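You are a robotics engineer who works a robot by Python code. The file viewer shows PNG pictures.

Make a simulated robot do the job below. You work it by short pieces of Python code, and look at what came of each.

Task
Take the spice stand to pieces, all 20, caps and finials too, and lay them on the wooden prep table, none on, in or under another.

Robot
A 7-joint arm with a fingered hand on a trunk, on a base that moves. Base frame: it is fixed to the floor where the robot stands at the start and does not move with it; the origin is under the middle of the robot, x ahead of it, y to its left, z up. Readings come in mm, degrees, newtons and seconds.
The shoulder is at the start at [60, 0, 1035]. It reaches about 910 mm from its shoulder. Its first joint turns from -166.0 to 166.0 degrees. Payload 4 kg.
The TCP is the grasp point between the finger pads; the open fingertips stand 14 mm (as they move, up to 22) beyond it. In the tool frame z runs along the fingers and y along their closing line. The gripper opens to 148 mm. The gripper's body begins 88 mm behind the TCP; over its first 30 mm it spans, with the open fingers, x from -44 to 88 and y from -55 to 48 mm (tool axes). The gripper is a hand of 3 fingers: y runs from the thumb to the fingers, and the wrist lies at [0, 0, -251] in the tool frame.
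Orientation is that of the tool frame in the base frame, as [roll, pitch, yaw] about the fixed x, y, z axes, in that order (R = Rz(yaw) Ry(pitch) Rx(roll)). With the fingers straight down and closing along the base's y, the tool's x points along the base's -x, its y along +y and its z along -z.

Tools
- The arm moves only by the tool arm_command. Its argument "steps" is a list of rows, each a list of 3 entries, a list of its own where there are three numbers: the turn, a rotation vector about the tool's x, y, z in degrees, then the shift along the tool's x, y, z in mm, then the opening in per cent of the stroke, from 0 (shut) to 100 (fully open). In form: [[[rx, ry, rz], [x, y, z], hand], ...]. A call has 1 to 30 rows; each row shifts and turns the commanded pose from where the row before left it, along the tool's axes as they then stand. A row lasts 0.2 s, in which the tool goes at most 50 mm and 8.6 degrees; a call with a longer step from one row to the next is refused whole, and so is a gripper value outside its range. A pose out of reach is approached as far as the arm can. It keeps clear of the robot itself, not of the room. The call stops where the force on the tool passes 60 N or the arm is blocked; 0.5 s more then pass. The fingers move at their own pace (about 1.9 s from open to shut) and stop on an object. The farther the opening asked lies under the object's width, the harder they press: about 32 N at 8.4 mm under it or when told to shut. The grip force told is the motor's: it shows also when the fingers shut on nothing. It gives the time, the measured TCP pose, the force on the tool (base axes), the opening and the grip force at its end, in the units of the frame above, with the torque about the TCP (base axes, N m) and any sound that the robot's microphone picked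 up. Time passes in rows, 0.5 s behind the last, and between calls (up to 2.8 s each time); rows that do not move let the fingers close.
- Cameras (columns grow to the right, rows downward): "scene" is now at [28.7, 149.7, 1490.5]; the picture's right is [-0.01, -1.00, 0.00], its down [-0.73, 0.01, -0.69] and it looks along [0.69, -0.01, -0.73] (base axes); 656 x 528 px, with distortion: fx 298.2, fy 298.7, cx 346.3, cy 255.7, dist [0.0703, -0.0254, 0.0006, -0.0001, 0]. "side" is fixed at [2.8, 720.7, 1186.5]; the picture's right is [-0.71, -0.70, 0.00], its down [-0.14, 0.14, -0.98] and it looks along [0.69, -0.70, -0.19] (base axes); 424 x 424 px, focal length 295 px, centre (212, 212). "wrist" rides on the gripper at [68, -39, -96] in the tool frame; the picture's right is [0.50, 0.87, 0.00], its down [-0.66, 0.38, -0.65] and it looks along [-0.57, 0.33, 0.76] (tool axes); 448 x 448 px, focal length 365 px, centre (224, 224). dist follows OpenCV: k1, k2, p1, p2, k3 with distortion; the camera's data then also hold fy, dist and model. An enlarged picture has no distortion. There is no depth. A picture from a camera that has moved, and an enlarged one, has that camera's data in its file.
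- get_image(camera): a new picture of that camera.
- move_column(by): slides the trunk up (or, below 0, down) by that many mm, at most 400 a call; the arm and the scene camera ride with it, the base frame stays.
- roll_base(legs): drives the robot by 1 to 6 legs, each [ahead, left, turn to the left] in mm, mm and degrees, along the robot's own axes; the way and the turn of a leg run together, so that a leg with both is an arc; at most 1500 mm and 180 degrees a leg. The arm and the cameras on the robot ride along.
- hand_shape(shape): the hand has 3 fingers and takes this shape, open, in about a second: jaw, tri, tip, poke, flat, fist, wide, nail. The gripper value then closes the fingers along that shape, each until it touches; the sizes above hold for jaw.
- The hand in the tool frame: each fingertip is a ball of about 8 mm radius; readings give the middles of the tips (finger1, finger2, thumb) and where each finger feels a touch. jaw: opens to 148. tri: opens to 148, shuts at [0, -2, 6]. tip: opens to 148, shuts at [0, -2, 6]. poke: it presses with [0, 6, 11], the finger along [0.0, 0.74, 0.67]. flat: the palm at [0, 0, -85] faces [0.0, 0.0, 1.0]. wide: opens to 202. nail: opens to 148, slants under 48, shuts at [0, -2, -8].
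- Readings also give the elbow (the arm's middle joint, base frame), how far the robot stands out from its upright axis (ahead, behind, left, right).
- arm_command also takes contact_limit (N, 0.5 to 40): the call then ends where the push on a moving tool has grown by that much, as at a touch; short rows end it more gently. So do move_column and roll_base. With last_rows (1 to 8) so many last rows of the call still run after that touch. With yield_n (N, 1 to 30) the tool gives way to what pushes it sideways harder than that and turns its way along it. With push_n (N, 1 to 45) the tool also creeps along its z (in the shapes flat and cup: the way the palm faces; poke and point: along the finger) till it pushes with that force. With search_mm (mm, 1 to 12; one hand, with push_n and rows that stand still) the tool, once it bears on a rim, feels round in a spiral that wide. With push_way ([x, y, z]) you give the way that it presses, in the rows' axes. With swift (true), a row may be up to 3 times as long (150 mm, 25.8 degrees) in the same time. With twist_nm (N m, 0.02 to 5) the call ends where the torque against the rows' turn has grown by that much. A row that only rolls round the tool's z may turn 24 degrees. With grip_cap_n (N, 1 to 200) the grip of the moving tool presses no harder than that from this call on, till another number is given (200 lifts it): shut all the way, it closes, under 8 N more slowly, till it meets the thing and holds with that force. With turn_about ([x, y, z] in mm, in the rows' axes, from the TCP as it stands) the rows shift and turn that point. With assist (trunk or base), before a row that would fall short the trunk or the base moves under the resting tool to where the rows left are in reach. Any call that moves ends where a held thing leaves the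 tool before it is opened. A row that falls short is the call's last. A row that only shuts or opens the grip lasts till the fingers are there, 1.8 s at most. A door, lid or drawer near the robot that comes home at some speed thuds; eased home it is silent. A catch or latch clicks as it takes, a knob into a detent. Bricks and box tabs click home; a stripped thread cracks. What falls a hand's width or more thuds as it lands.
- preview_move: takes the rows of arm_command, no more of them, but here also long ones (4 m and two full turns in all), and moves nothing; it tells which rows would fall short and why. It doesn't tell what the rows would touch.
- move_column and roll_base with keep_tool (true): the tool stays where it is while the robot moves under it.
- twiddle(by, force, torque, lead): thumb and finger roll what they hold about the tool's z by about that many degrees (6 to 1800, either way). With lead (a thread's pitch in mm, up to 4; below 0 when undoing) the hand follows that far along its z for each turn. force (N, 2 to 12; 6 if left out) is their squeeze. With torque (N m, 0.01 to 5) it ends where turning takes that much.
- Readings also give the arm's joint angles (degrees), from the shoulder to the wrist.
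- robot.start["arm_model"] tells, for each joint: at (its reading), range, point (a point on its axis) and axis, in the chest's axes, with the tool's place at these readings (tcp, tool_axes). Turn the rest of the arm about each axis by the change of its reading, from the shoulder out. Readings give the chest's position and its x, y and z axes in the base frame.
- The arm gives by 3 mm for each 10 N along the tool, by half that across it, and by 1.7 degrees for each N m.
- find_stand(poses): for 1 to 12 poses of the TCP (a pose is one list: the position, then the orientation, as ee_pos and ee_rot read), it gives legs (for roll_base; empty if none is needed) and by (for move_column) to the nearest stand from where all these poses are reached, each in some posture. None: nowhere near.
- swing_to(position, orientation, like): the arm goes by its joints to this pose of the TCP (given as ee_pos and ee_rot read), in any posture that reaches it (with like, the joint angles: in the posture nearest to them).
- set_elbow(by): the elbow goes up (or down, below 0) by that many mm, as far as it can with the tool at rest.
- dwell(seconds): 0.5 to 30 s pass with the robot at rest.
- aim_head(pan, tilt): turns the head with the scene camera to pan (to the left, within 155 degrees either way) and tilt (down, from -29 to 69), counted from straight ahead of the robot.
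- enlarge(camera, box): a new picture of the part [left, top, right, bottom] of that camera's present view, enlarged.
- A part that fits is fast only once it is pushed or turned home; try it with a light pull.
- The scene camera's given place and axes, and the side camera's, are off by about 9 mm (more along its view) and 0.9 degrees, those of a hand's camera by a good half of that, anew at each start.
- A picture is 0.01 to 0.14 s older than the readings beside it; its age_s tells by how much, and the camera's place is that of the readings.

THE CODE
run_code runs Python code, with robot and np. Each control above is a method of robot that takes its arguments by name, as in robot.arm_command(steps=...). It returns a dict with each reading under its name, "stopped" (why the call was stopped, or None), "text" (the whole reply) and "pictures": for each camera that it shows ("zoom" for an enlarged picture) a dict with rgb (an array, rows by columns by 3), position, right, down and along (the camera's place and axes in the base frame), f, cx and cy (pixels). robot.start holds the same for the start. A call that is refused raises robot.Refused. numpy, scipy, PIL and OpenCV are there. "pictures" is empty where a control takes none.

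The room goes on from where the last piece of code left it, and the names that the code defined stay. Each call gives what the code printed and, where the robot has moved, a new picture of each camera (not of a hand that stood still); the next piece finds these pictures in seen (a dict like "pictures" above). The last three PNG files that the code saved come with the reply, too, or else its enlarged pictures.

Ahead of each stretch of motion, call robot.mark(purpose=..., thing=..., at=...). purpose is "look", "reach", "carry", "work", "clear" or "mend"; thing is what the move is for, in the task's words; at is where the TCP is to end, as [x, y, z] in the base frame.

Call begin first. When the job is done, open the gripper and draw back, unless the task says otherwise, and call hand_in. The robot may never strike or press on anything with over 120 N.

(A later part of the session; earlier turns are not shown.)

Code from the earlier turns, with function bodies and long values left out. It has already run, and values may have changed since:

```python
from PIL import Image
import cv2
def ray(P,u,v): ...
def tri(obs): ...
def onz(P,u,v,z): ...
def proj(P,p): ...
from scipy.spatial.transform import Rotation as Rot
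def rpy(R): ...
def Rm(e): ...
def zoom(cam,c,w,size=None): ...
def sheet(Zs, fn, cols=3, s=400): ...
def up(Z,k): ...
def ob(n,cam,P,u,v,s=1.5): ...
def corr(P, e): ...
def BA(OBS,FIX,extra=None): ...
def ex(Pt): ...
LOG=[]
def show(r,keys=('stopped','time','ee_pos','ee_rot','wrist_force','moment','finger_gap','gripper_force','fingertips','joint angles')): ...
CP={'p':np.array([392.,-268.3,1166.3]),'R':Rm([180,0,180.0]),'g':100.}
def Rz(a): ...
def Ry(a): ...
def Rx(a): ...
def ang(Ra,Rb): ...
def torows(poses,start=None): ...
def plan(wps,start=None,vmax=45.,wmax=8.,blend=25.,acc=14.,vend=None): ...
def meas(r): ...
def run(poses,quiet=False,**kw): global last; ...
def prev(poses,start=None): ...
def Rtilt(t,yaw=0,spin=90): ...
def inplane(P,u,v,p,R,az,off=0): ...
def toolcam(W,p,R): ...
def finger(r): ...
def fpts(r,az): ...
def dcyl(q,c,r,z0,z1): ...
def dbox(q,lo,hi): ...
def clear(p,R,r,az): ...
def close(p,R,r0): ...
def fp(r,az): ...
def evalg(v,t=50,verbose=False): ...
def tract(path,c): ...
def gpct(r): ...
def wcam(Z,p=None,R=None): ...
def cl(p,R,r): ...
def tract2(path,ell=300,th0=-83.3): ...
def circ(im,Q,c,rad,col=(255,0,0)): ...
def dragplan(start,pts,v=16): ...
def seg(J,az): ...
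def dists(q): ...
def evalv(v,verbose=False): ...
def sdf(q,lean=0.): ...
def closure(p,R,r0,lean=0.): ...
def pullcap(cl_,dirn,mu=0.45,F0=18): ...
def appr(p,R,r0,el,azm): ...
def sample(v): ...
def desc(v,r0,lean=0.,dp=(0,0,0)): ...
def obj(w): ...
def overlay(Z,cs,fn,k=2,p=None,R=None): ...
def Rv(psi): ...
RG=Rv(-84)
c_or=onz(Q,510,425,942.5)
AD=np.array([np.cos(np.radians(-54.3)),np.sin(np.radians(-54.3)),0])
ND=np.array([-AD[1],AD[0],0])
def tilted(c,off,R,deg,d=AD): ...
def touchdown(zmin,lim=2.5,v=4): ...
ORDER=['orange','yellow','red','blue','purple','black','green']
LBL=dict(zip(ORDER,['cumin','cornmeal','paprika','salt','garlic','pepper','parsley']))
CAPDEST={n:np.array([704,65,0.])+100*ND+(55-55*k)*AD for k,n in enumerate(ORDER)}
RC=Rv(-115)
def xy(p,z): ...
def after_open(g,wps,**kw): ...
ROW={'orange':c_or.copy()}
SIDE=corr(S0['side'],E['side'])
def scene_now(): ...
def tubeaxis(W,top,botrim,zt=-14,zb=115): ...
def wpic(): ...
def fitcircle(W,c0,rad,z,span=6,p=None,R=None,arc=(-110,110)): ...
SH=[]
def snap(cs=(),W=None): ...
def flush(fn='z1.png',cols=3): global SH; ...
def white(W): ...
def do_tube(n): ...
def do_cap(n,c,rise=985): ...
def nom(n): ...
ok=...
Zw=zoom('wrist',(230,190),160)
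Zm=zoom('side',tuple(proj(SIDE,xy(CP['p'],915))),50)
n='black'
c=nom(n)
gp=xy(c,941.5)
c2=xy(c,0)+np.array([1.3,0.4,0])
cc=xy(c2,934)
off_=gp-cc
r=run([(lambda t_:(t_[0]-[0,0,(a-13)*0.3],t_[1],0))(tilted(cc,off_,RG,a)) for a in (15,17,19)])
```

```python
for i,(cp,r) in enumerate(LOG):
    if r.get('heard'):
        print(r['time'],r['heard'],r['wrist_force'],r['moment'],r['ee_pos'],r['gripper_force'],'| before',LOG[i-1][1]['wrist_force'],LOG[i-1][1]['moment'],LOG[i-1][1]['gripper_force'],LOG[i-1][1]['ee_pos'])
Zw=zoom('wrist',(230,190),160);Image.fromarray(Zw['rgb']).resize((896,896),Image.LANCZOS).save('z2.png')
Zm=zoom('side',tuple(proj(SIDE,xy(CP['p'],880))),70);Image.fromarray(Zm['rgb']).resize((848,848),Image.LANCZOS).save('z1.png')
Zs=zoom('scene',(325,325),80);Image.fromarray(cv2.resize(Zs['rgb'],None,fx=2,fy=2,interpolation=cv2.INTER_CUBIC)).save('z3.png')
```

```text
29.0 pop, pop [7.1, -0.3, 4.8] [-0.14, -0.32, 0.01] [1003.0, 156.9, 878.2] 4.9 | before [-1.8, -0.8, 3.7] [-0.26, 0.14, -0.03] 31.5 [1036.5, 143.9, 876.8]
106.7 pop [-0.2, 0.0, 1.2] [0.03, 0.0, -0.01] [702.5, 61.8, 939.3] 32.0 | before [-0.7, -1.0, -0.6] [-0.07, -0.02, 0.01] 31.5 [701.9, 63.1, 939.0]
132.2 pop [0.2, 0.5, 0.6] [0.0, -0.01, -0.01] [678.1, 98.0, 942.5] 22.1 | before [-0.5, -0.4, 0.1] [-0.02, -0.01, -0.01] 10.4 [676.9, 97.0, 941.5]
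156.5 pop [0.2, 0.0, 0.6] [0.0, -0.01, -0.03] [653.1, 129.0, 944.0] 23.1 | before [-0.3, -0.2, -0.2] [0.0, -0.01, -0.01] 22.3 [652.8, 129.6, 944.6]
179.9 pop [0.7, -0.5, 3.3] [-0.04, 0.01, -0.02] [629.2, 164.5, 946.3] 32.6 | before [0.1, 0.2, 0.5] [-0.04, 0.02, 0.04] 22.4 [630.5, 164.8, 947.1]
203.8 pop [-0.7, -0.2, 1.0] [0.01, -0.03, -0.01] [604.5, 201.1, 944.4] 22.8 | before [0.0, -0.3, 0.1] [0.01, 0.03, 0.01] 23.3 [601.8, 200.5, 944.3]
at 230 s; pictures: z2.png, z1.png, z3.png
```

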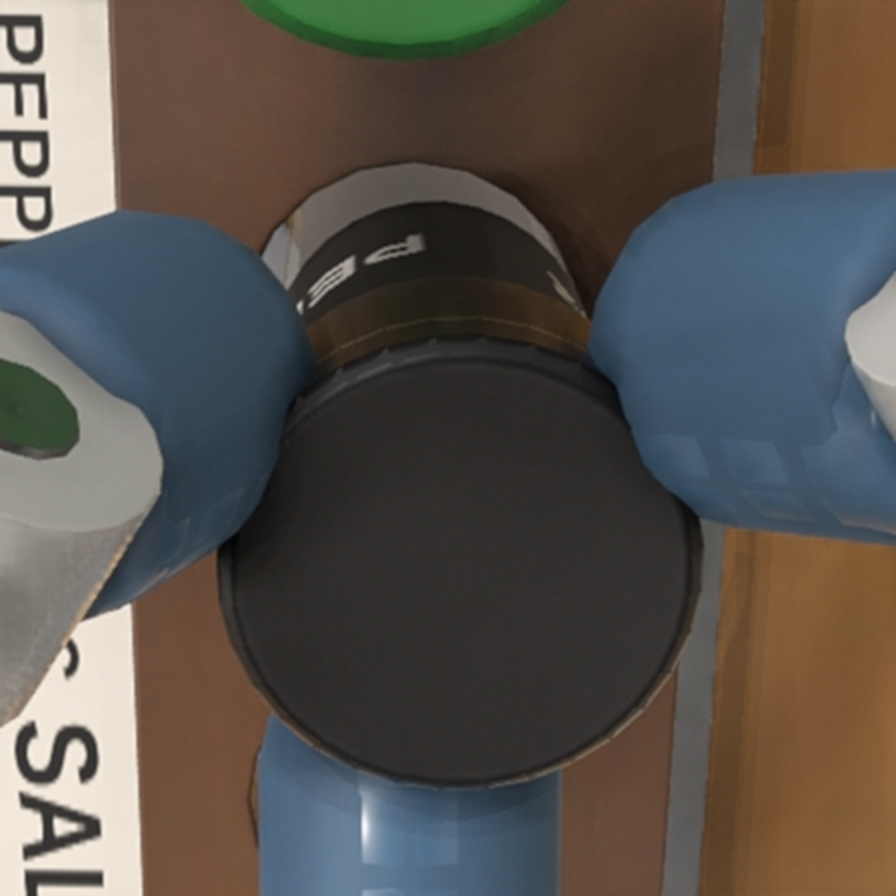

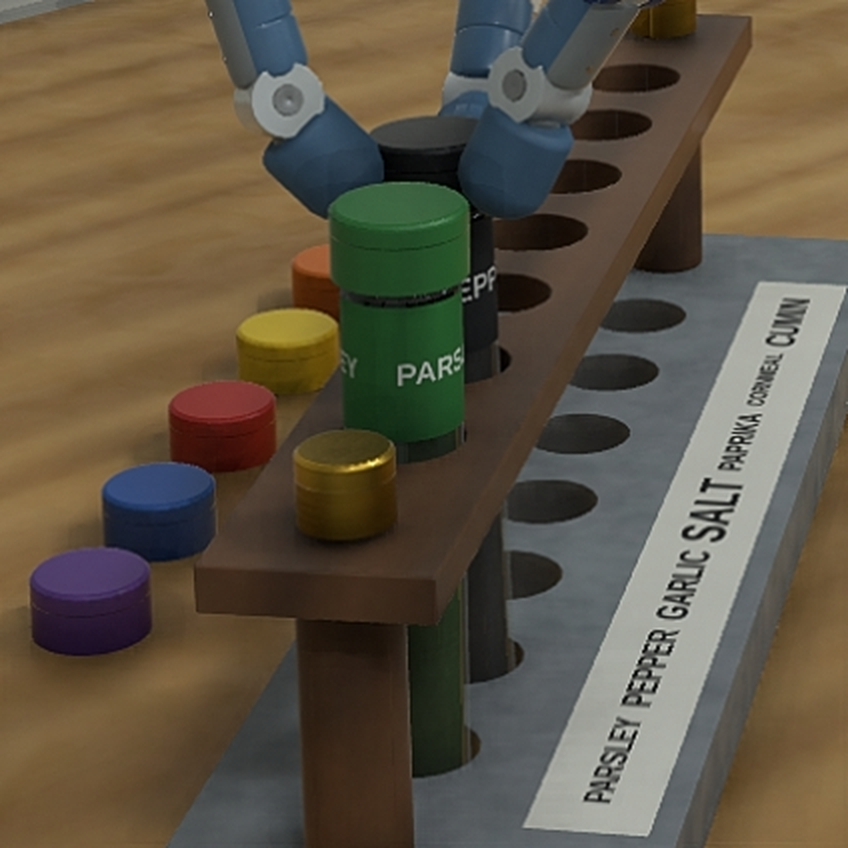

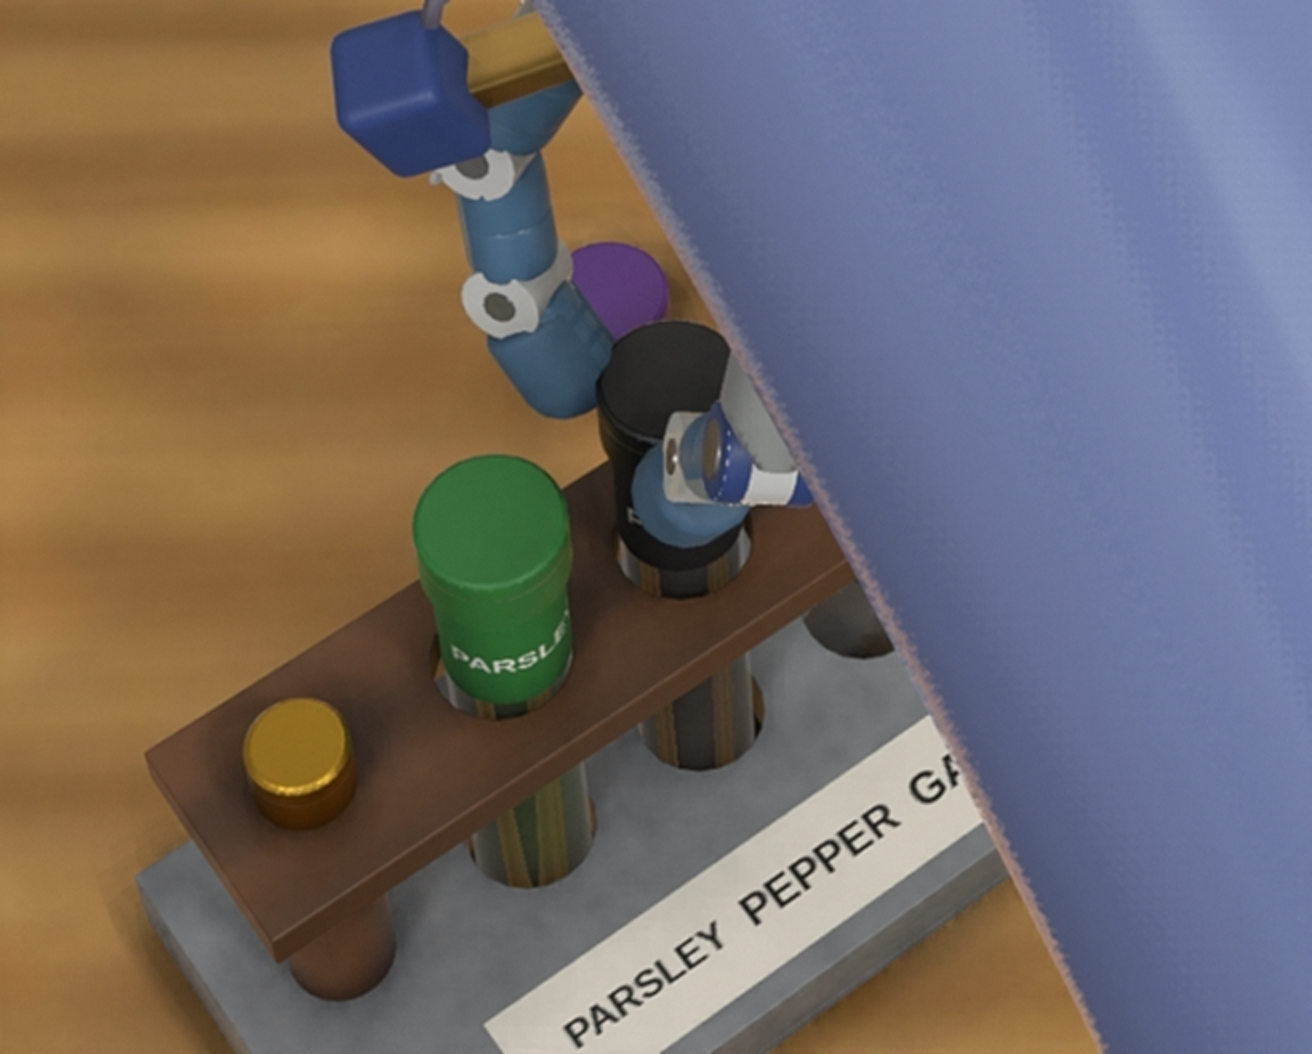

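```python
def about(pose,pt,deg,d=AD,dz=0):
    T=Rot.from_rotvec(np.cross([0,0,1.],d)*np.radians(deg)).as_matrix();return (pt+T@(pose[0]-pt)+[0,0,dz],T@pose[1],0)
base_pose=(CP['p'].copy(),CP['R'].copy());piv=xy(c2,812)
for a0,a1 in ((0,5),(5,8)):
    r=run([about(base_pose,piv,a,dz=-1.5*min(a/5,1)) for a in np.linspace(a0,a1,4)[1:]]);print(a1,r.get('heard'),r['fingertips'])
    if r.get('heard') or np.linalg.norm(r['wrist_force'][:2])>9: break
Zm=zoom('side',tuple(proj(SIDE,xy(CP['p'],880))),70);Image.fromarray(Zm['rgb']).resize((848,848),Image.LANCZOS).save('z1.png')
Zs=zoom('scene',(325,325),80);Image.fromarray(cv2.resize(Zs['rgb'],None,fx=2,fy=2,interpolation=cv2.INTER_CUBIC)).save('z3.png')
```

```text
t 230.7 rows 3 pos [587.  224.7 940.4] err [ 0.17 -1.04  3.13] rerr [-0.37 -0.25 -0.  ] F [1.6, -2.8, 0.4] M [-0.42, -0.25, 0.04] gap 24.3 32.7 q [-37.4, 40.3, -34.5, 107.2, 49.1, 62.5, -31.7]
5 None [[17.9, 10.2, 5.0], [-16.7, 8.5, 1.9], [-0.1, -15.7, 4.8]]
t 231.6 rows 3 pos [590.5 218.7 938.7] err [-0.19 -1.67  2.29] rerr [-0.22 -0.07 -0.  ] F [1.0, -2.2, 3.2] M [-0.38, -0.25, -0.01] gap 24.3 32.2 q [-34.1, 42.1, -33.4, 104.9, 49.8, 66.0, -33.4]
8 None [[17.9, 10.2, 5.0], [-16.7, 8.5, 1.9], [-0.1, -15.7, 4.8]]
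at 232 s; pictures: scene, wrist, side, z1.png, z3.png
```

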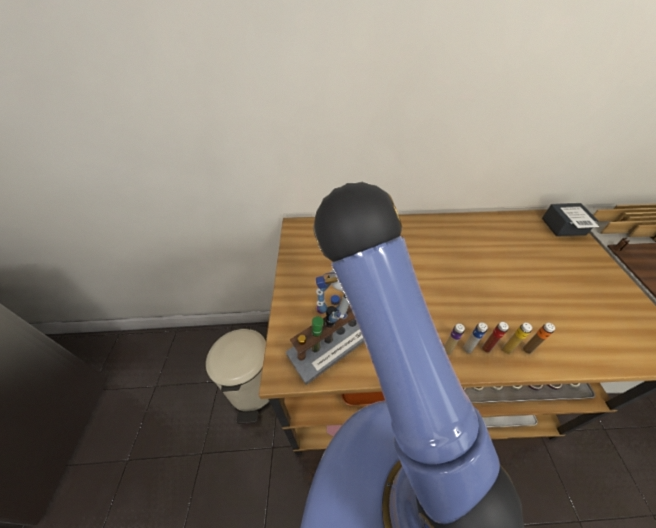

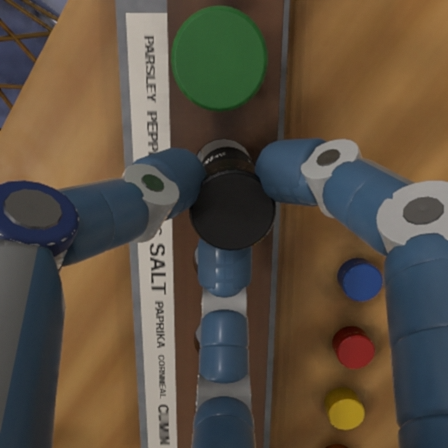

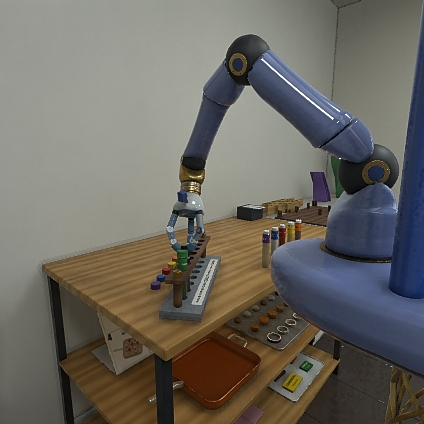

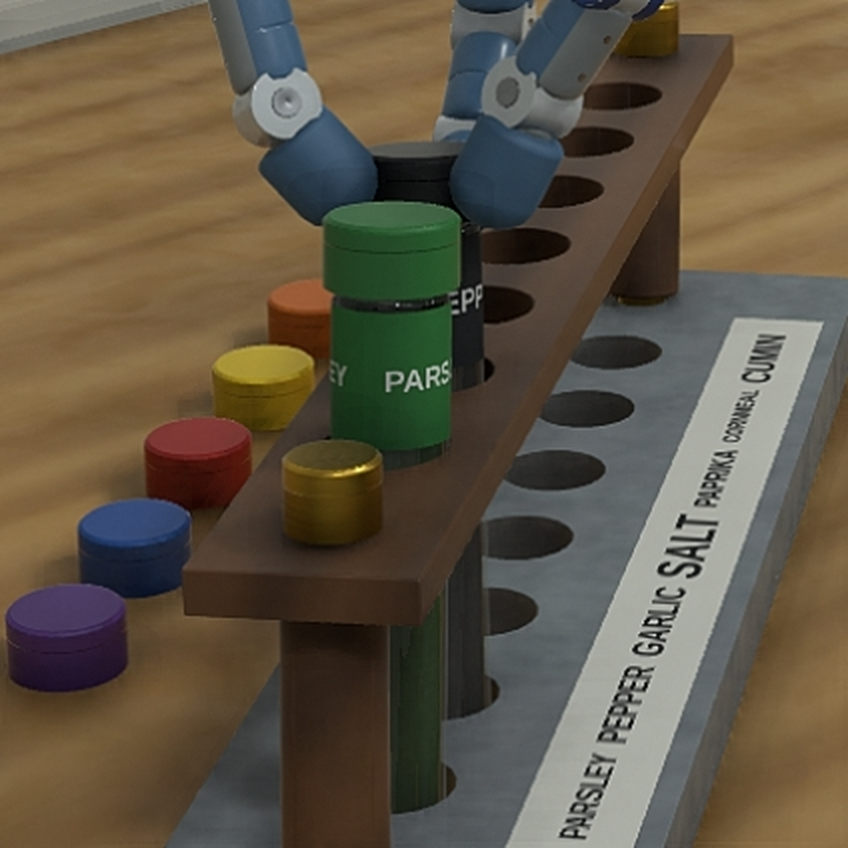

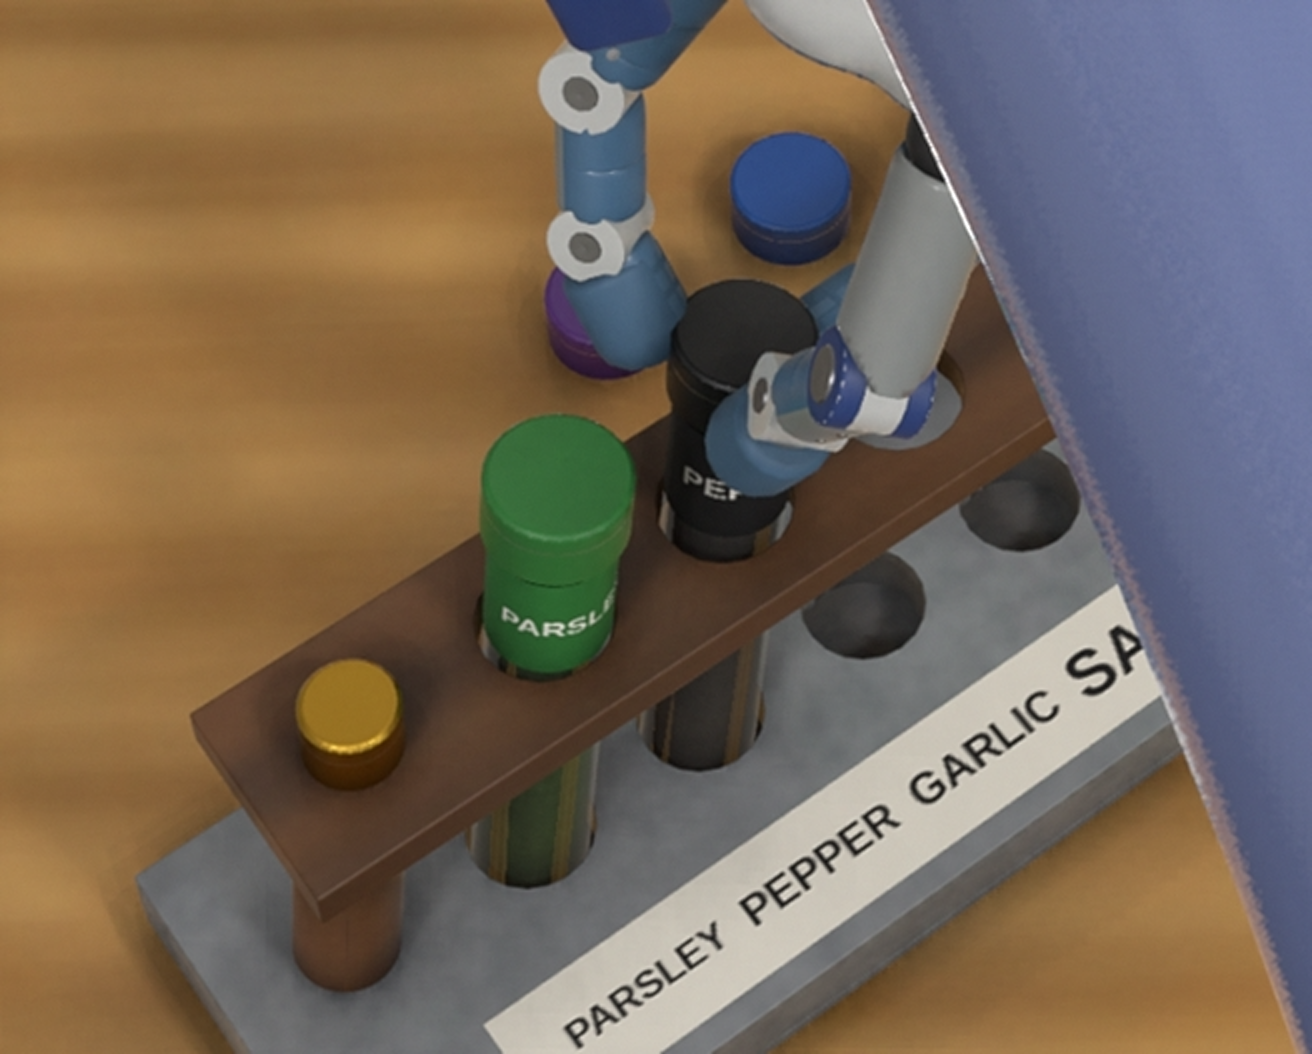

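```python
r=run([about(base_pose,piv,a,dz=-1.5) for a in (9.3,10.5)]);print(r.get('heard'),r['fingertips'])
if not r.get('heard'):
    ax=np.cos(np.radians(9))*np.array([0,0,1.])+np.sin(np.radians(9))*AD
    p0_=CP['p'].copy()
    r=run([(p0_+ax*s,CP['R'],0) for s in (1.5,3,4.5,6)]);print(r.get('heard'),r['fingertips'])
Zm=zoom('side',tuple(proj(SIDE,xy(CP['p'],880))),70);Image.fromarray(Zm['rgb']).resize((848,848),Image.LANCZOS).save('z1.png')
Zs=zoom('scene',(325,325),80);Image.fromarray(cv2.resize(Zs['rgb'],None,fx=2,fy=2,interpolation=cv2.INTER_CUBIC)).save('z3.png')
```

```text
t 232.4 rows 2 pos [591.7 215.7 937.5] err [-2.18 -0.23  2.07] rerr [-0.22 -0.15  0.27] F [-3.2, 3.5, 6.7] M [-0.43, -0.22, 0.02] gap 24.6 31.8 q [-32.6, 43.8, -33.8, 103.7, 51.5, 68.9, -35.8]
None [[19.3, 9.2, 5.7], [-14.9, 9.3, 2.1], [0.3, -17.5, 5.2]]
t 233.6 rows 4 pos [590.9 215.7 941.3] err [-3.53  0.54 -0.05] rerr [-0.22 -0.06  0.41] F [-3.5, 6.9, -0.4] M [-0.44, -0.26, 0.08] gap 23.9 32.3 q [-32.6, 43.4, -33.8, 103.7, 51.1, 69.2, -35.6]
None [[18.5, 9.9, 6.3], [-15.9, 8.7, 2.5], [0.3, -17.5, 5.2]]
at 234 s; pictures: scene, wrist, side, z1.png, z3.png
```

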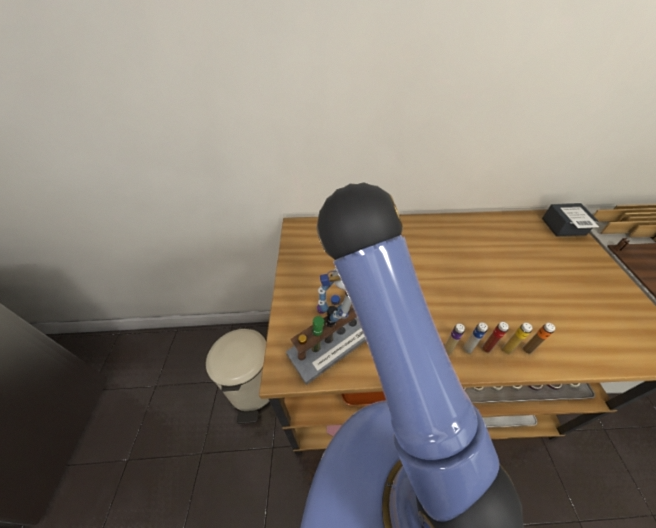

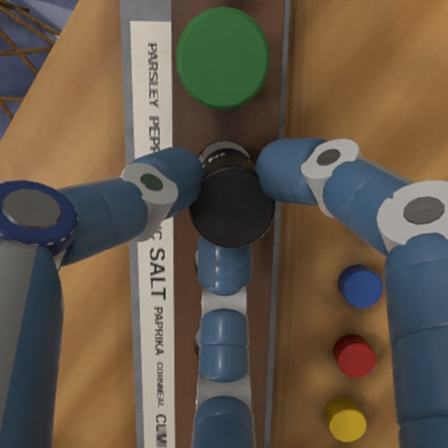

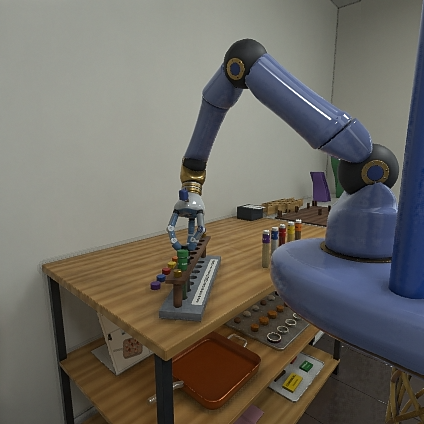

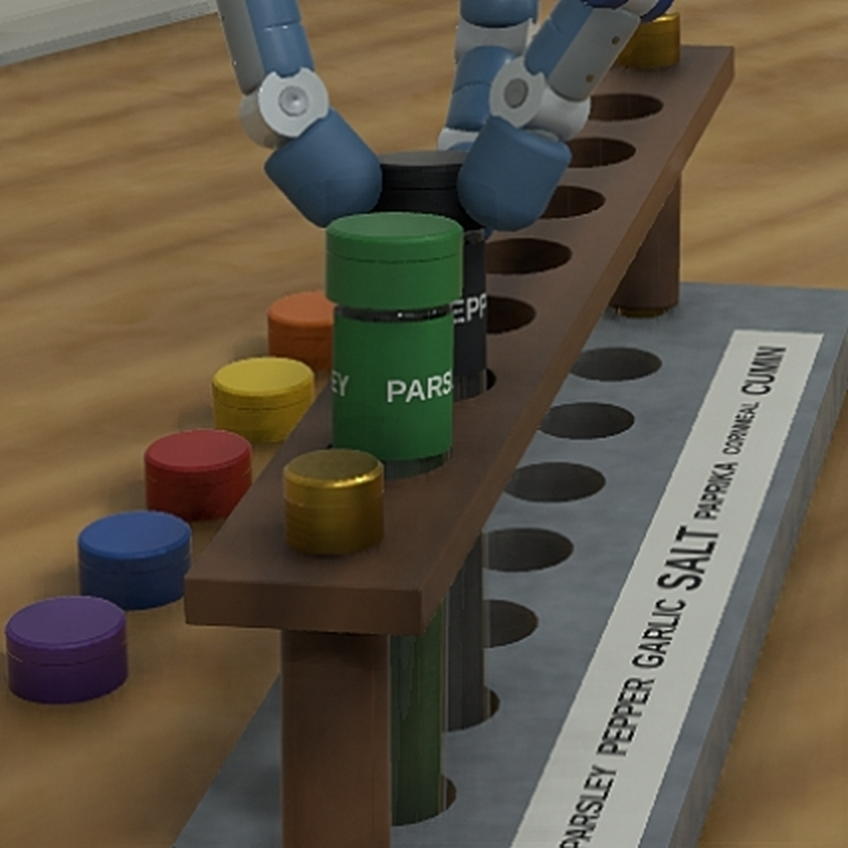

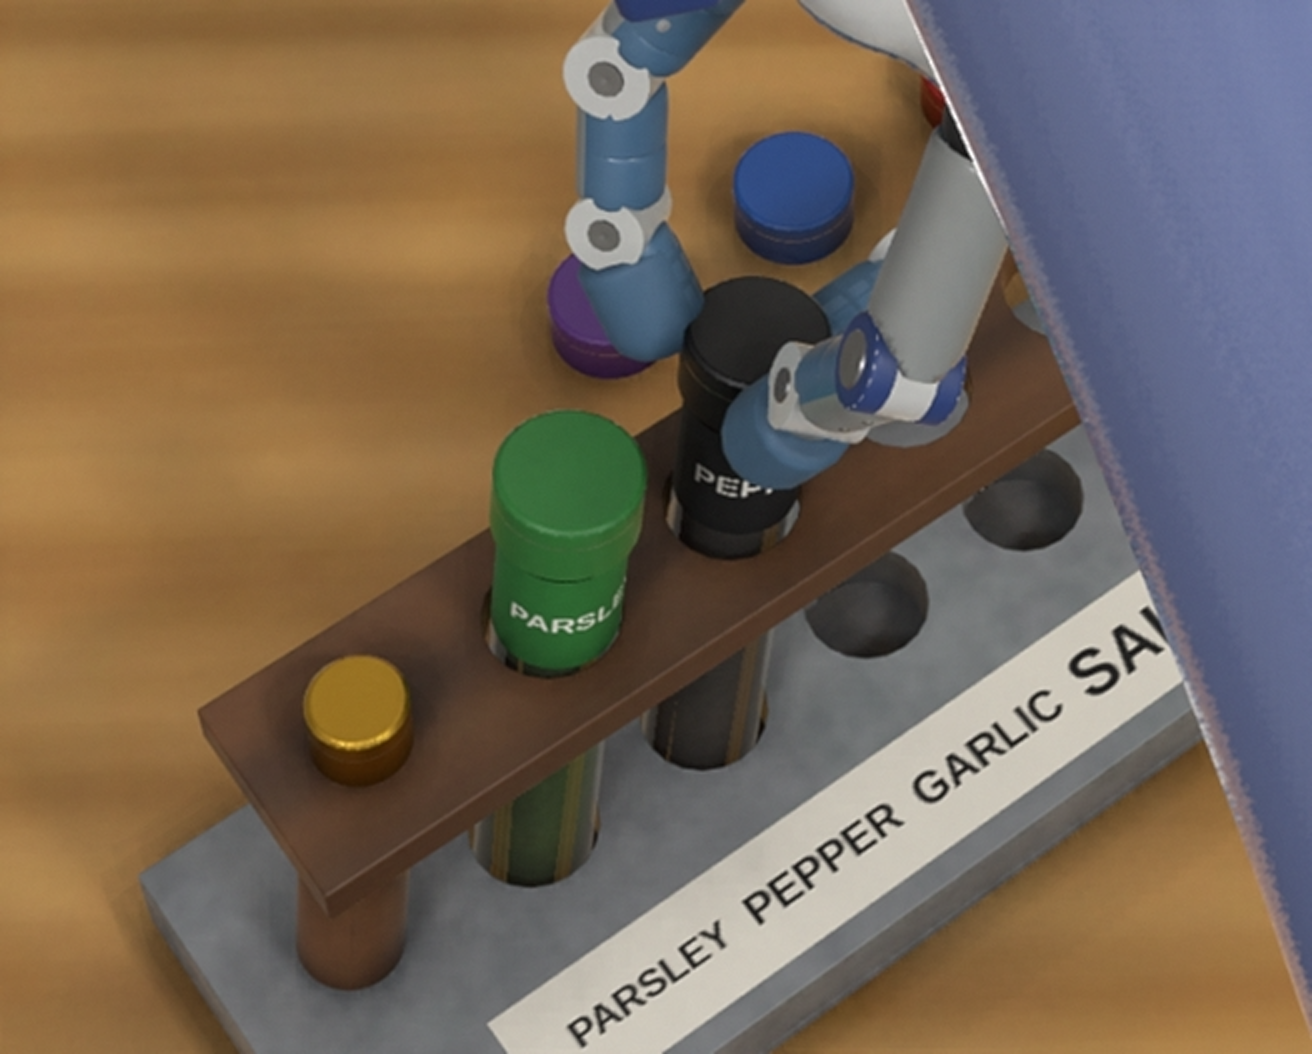

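```python
for k in range(2):
    p0_=CP['p'].copy()
    r=run([(p0_+ax*s,CP['R'],0) for s in (1.5,3)]);print(r.get('heard'),r['fingertips'],'axial',np.array(r['wrist_force'])@ax)
    if r.get('heard'): break
Zm=zoom('side',tuple(proj(SIDE,xy(CP['p'],880))),70);Image.fromarray(Zm['rgb']).resize((848,848),Image.LANCZOS).save('z1.png')
Zs=zoom('scene',(325,325),80);Image.fromarray(cv2.resize(Zs['rgb'],None,fx=2,fy=2,interpolation=cv2.INTER_CUBIC)).save('z3.png')
```

```text
t 234.4 rows 2 pos [591.7 216.3 945.6] err [-3.01  1.52  1.28] rerr [0.17 0.23 0.44] F [-3.5, 6.7, 0.0] M [-0.09, -0.11, 0.12] gap 23.2 31.9 q [-32.3, 43.2, -33.8, 103.4, 51.0, 69.9, -35.6]
pop [[14.8, 12.4, 3.9], [-18.8, 8.9, 6.0], [0.7, -15.3, 5.6]] axial -1.1706544593479133
at 234 s; pictures: scene, wrist, side, z1.png, z3.png
```

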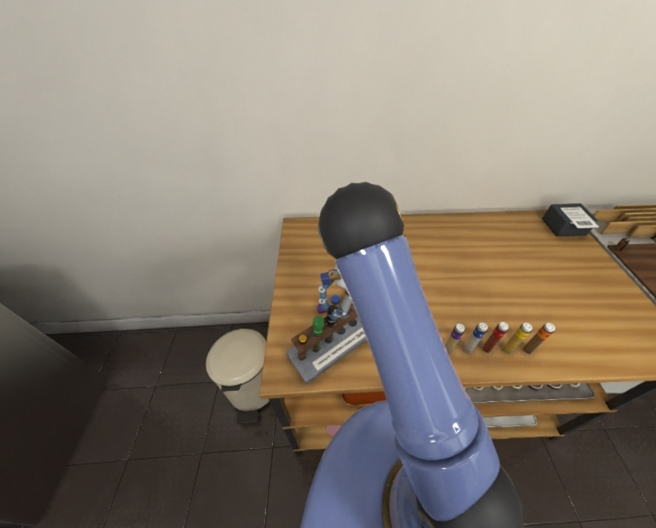

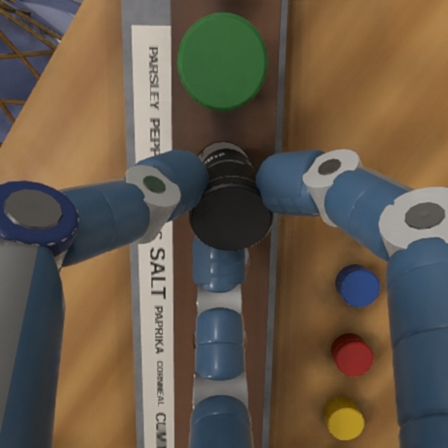

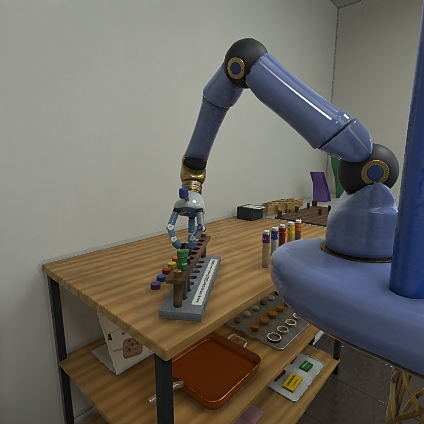

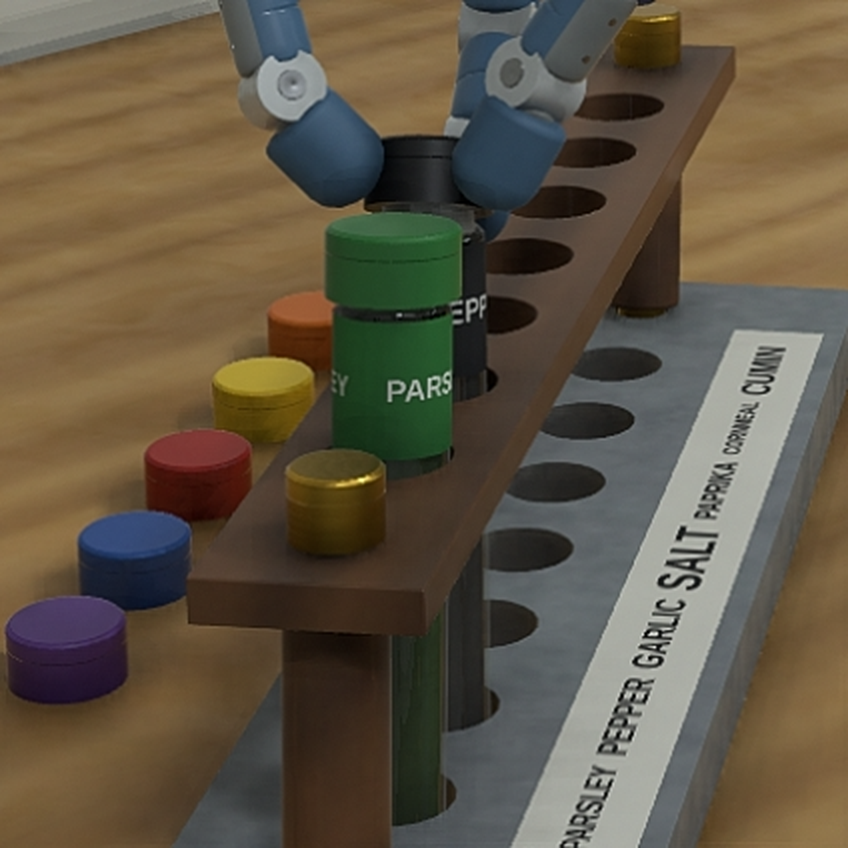

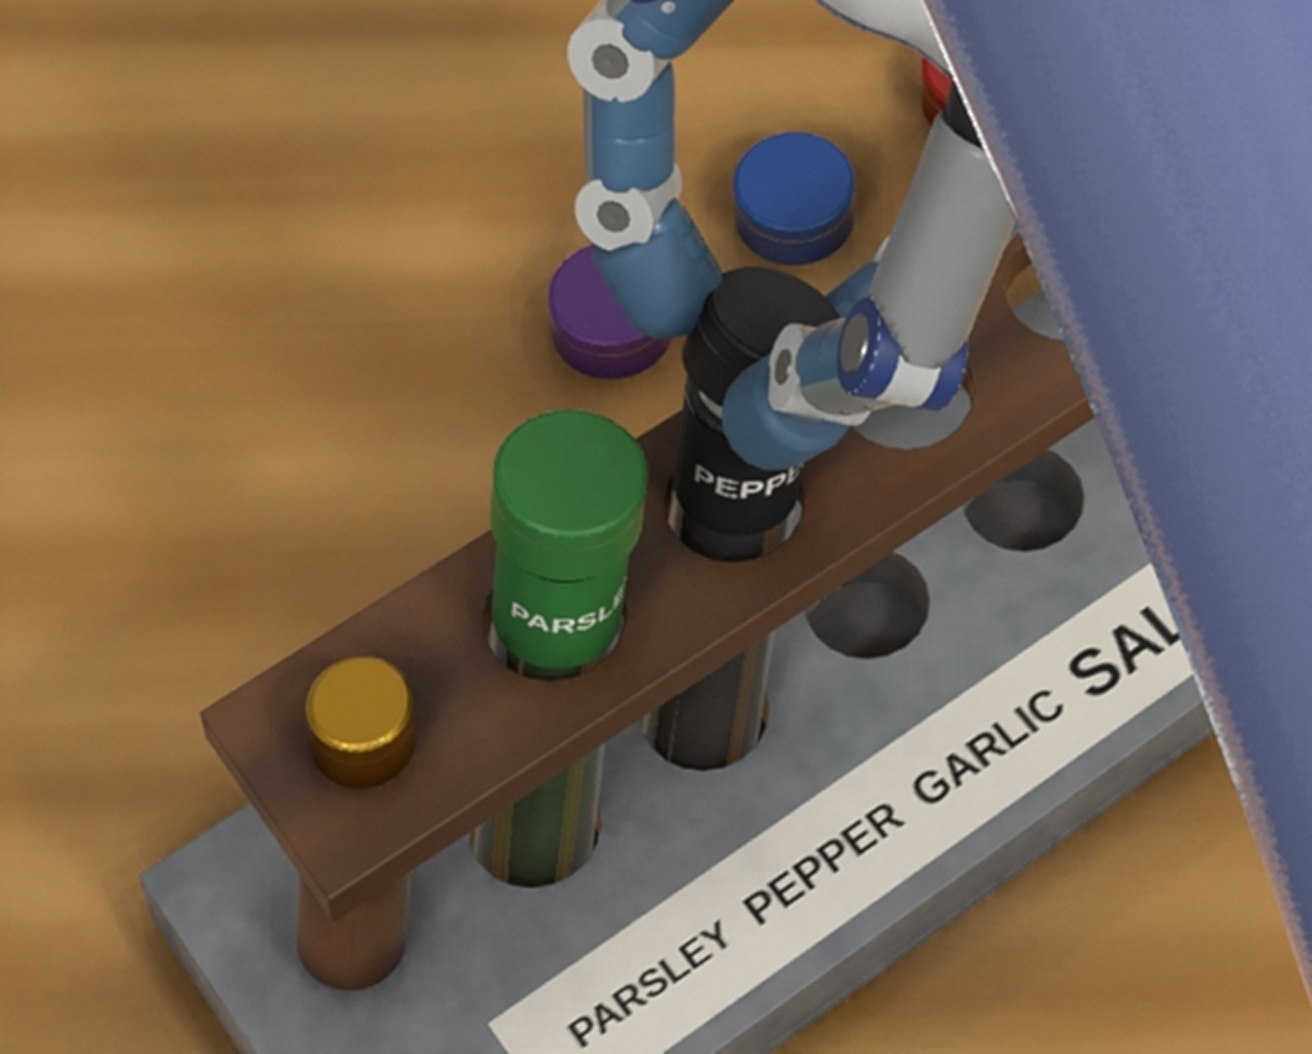

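```python
robot.mark(purpose="carry",thing="pepper cap",at=xy(CAPDEST['black'],817).tolist())
Rc8=tilted(cc,off_,RG,8)[1]
r=run(plan([dict(p=gp+[0,0,7]+AD*2.5,R=tilted(cc,off_,RG,14)[1],v=20,b=4),dict(p=gp+[0,0,31]+AD*1.5,R=Rc8,v=14)],acc=8));print(r.get('heard'),r['fingertips'])
W=wpic();print(white(W))
Zm=zoom('side',tuple(proj(SIDE,xy(CP['p'],940))),50);Image.fromarray(Zm['rgb']).resize((848,848),Image.LANCZOS).save('z1.png')
Zw=zoom('wrist',(224,180),200);Image.fromarray(Zw['rgb']).resize((896,896),Image.LANCZOS).save('z2.png')
```

```text
t 236.7 rows 9 pos [579.9 233.6 971.9] err [ 0.11 -1.94 -0.6 ] rerr [0.22 0.34 0.18] F [0.1, 0.2, 0.3] M [0.01, -0.03, 0.03] gap 23.2 22.7 q [-54.5, 32.9, -43.4, 111.9, 38.5, 53.2, -17.1]
None [[22.1, 4.6, 4.2], [-11.5, 17.2, 4.7], [0.3, -14.2, 4.4]]
0.3220588235294118
at 237 s; pictures: scene, wrist, side, z1.png, z2.png
```

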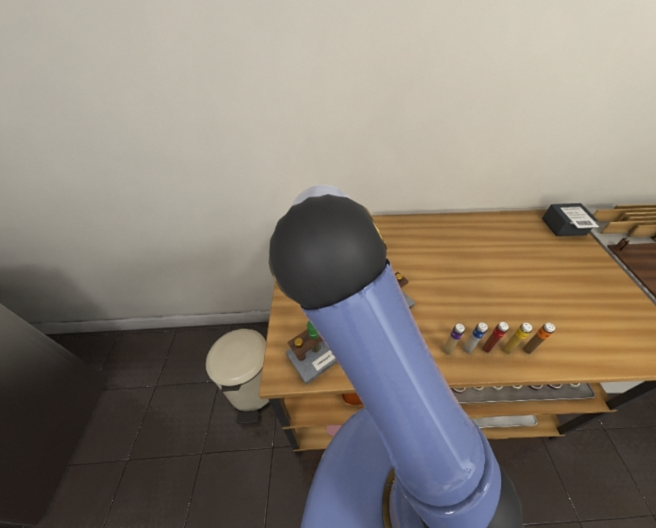

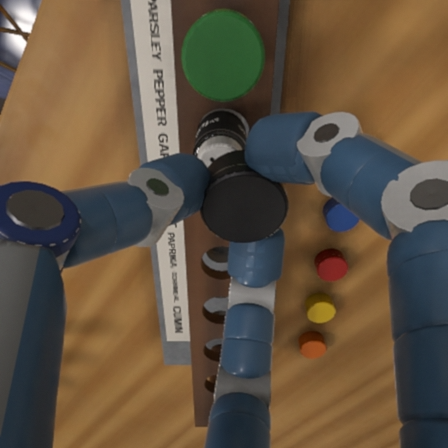

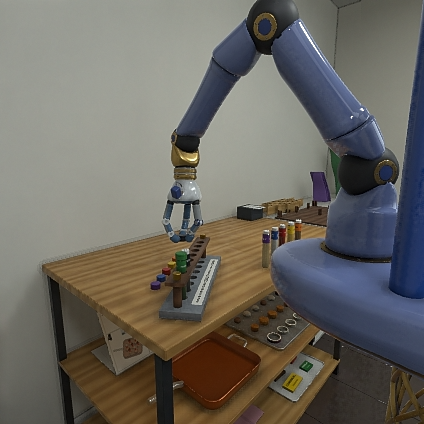

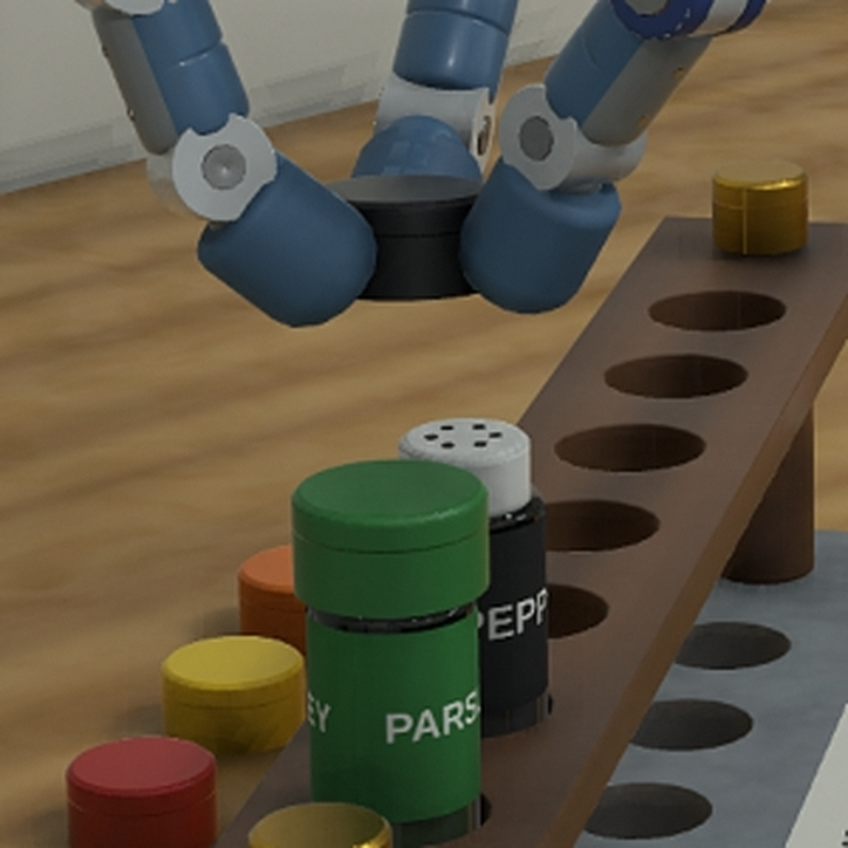

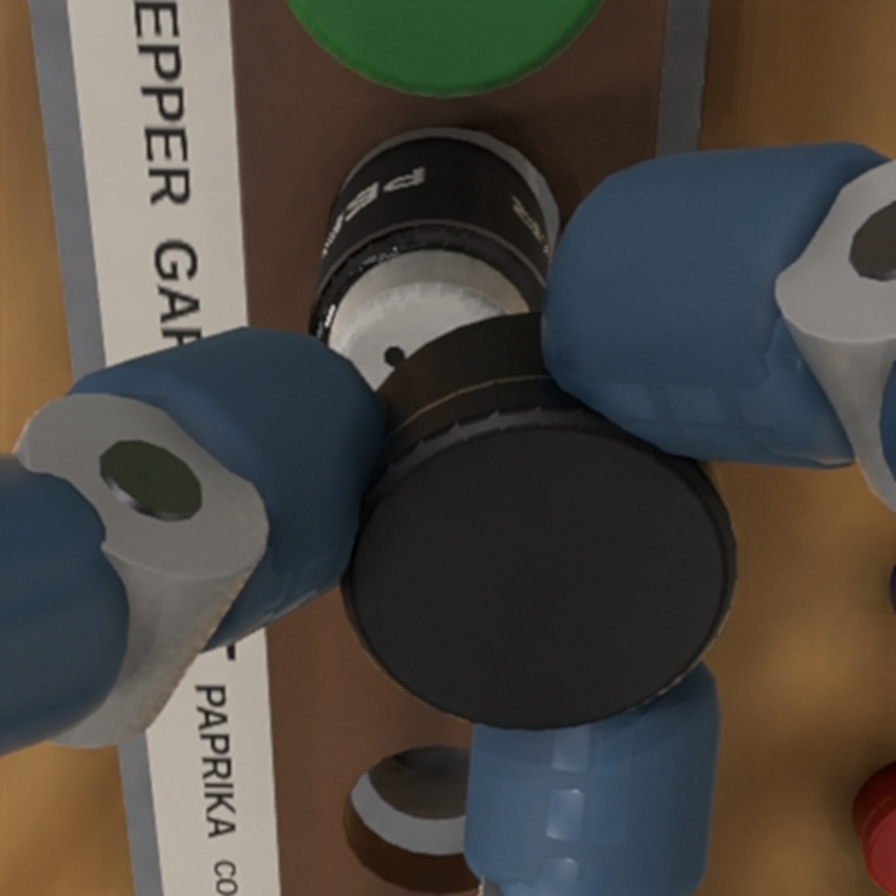

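```python
Q=wcam(up(Zw,2));ROW['black']=onz(Q,428,372,937.5);print(ROW['black'],c2)
ROW['black']=(ROW['black']+c2)/2
d=CAPDEST['black']
r=run(plan([dict(p=xy(d,968),R=RC,b=70),dict(p=xy(d,823))]),quiet=True,grip_cap_n=14);print(r.get('heard'),r['fingertips'])
r=touchdown(810)
ok=do_tube('black');SH.append(np.zeros_like(SH[0]))
if ok: ok=do_cap('green',nom('green'))
flush('z1.png')
```

```text
[576.35 237.18 937.5 ] [580.21 237.16   0.  ]
None [[15.7, 11.2, 4.4], [-17.4, 11.8, 5.6], [-0.3, -15.6, 4.6]]
STOPPED stopped in row 4: the force on the tool changed by as much as was asked; the commanded pose now lies on the row's line, as far along as the tool got
touch z [656.4, 300.3, 814.5] [-0.4, 0.2, 1.1] True None
t 244.7 rows 14 pos [577.3 235.6 925.3] err [-0.98 -1.57  2.3 ] rerr [ 0.26  0.43 -0.1 ] F [-1.1, 0.1, -0.2] M [0.0, 0.03, -0.02] gap 40.1 0.0 q [-58.8, 37.9, -42.0, 115.0, 38.6, 42.1, -13.3]
None
[[13.5, 8.7, 6.2], [-18.0, 10.1, 6.2], [-0.5, -20.2, 6.4]] 20.4 None
t 250.0 rows 17 pos [546.7 -45.7 922.4] err [-1.3 -0.7  0.4] rerr [0.36 0.18 0.1 ] F [-0.2, 0.0, -0.7] M [0.0, 0.03, -0.02] gap 20.9 14.8 q [-18.3, 31.5, -41.2, 126.3, 37.3, 35.2, -76.6]
None
STOPPED stopped in row 3: the force on the tool changed by as much as was asked; the commanded pose now lies on the row's line, as far along as the tool got
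touch z [546.8, -45.3, 918.4] [1.0, 0.2, 0.7] True None
None
t 255.8 rows 14 pos [554.5 267.8 943.5] err [ 0.42 -3.51  2.  ] rerr [0.37 0.34 0.2 ] F [0.6, -0.2, -0.1] M [-0.04, 0.01, 0.03] gap 42.9 0.1 q [-66.9, 35.5, -44.9, 116.0, 36.9, 43.7, -6.9]
cap off by [-3.2  2. ] 6.3
by tips [-0.55 -0.46]
8 None [[16.7, 9.4, 4.5], [-15.0, 10.2, 3.0], [-0.2, -18.1, 5.1]] 31.8
13 None [[17.1, 8.6, 5.3], [-15.3, 8.8, 2.3], [-0.2, -18.1, 5.1]] 31.8
NO POP
at 259 s; pictures: scene, wrist, side, z1.png
```

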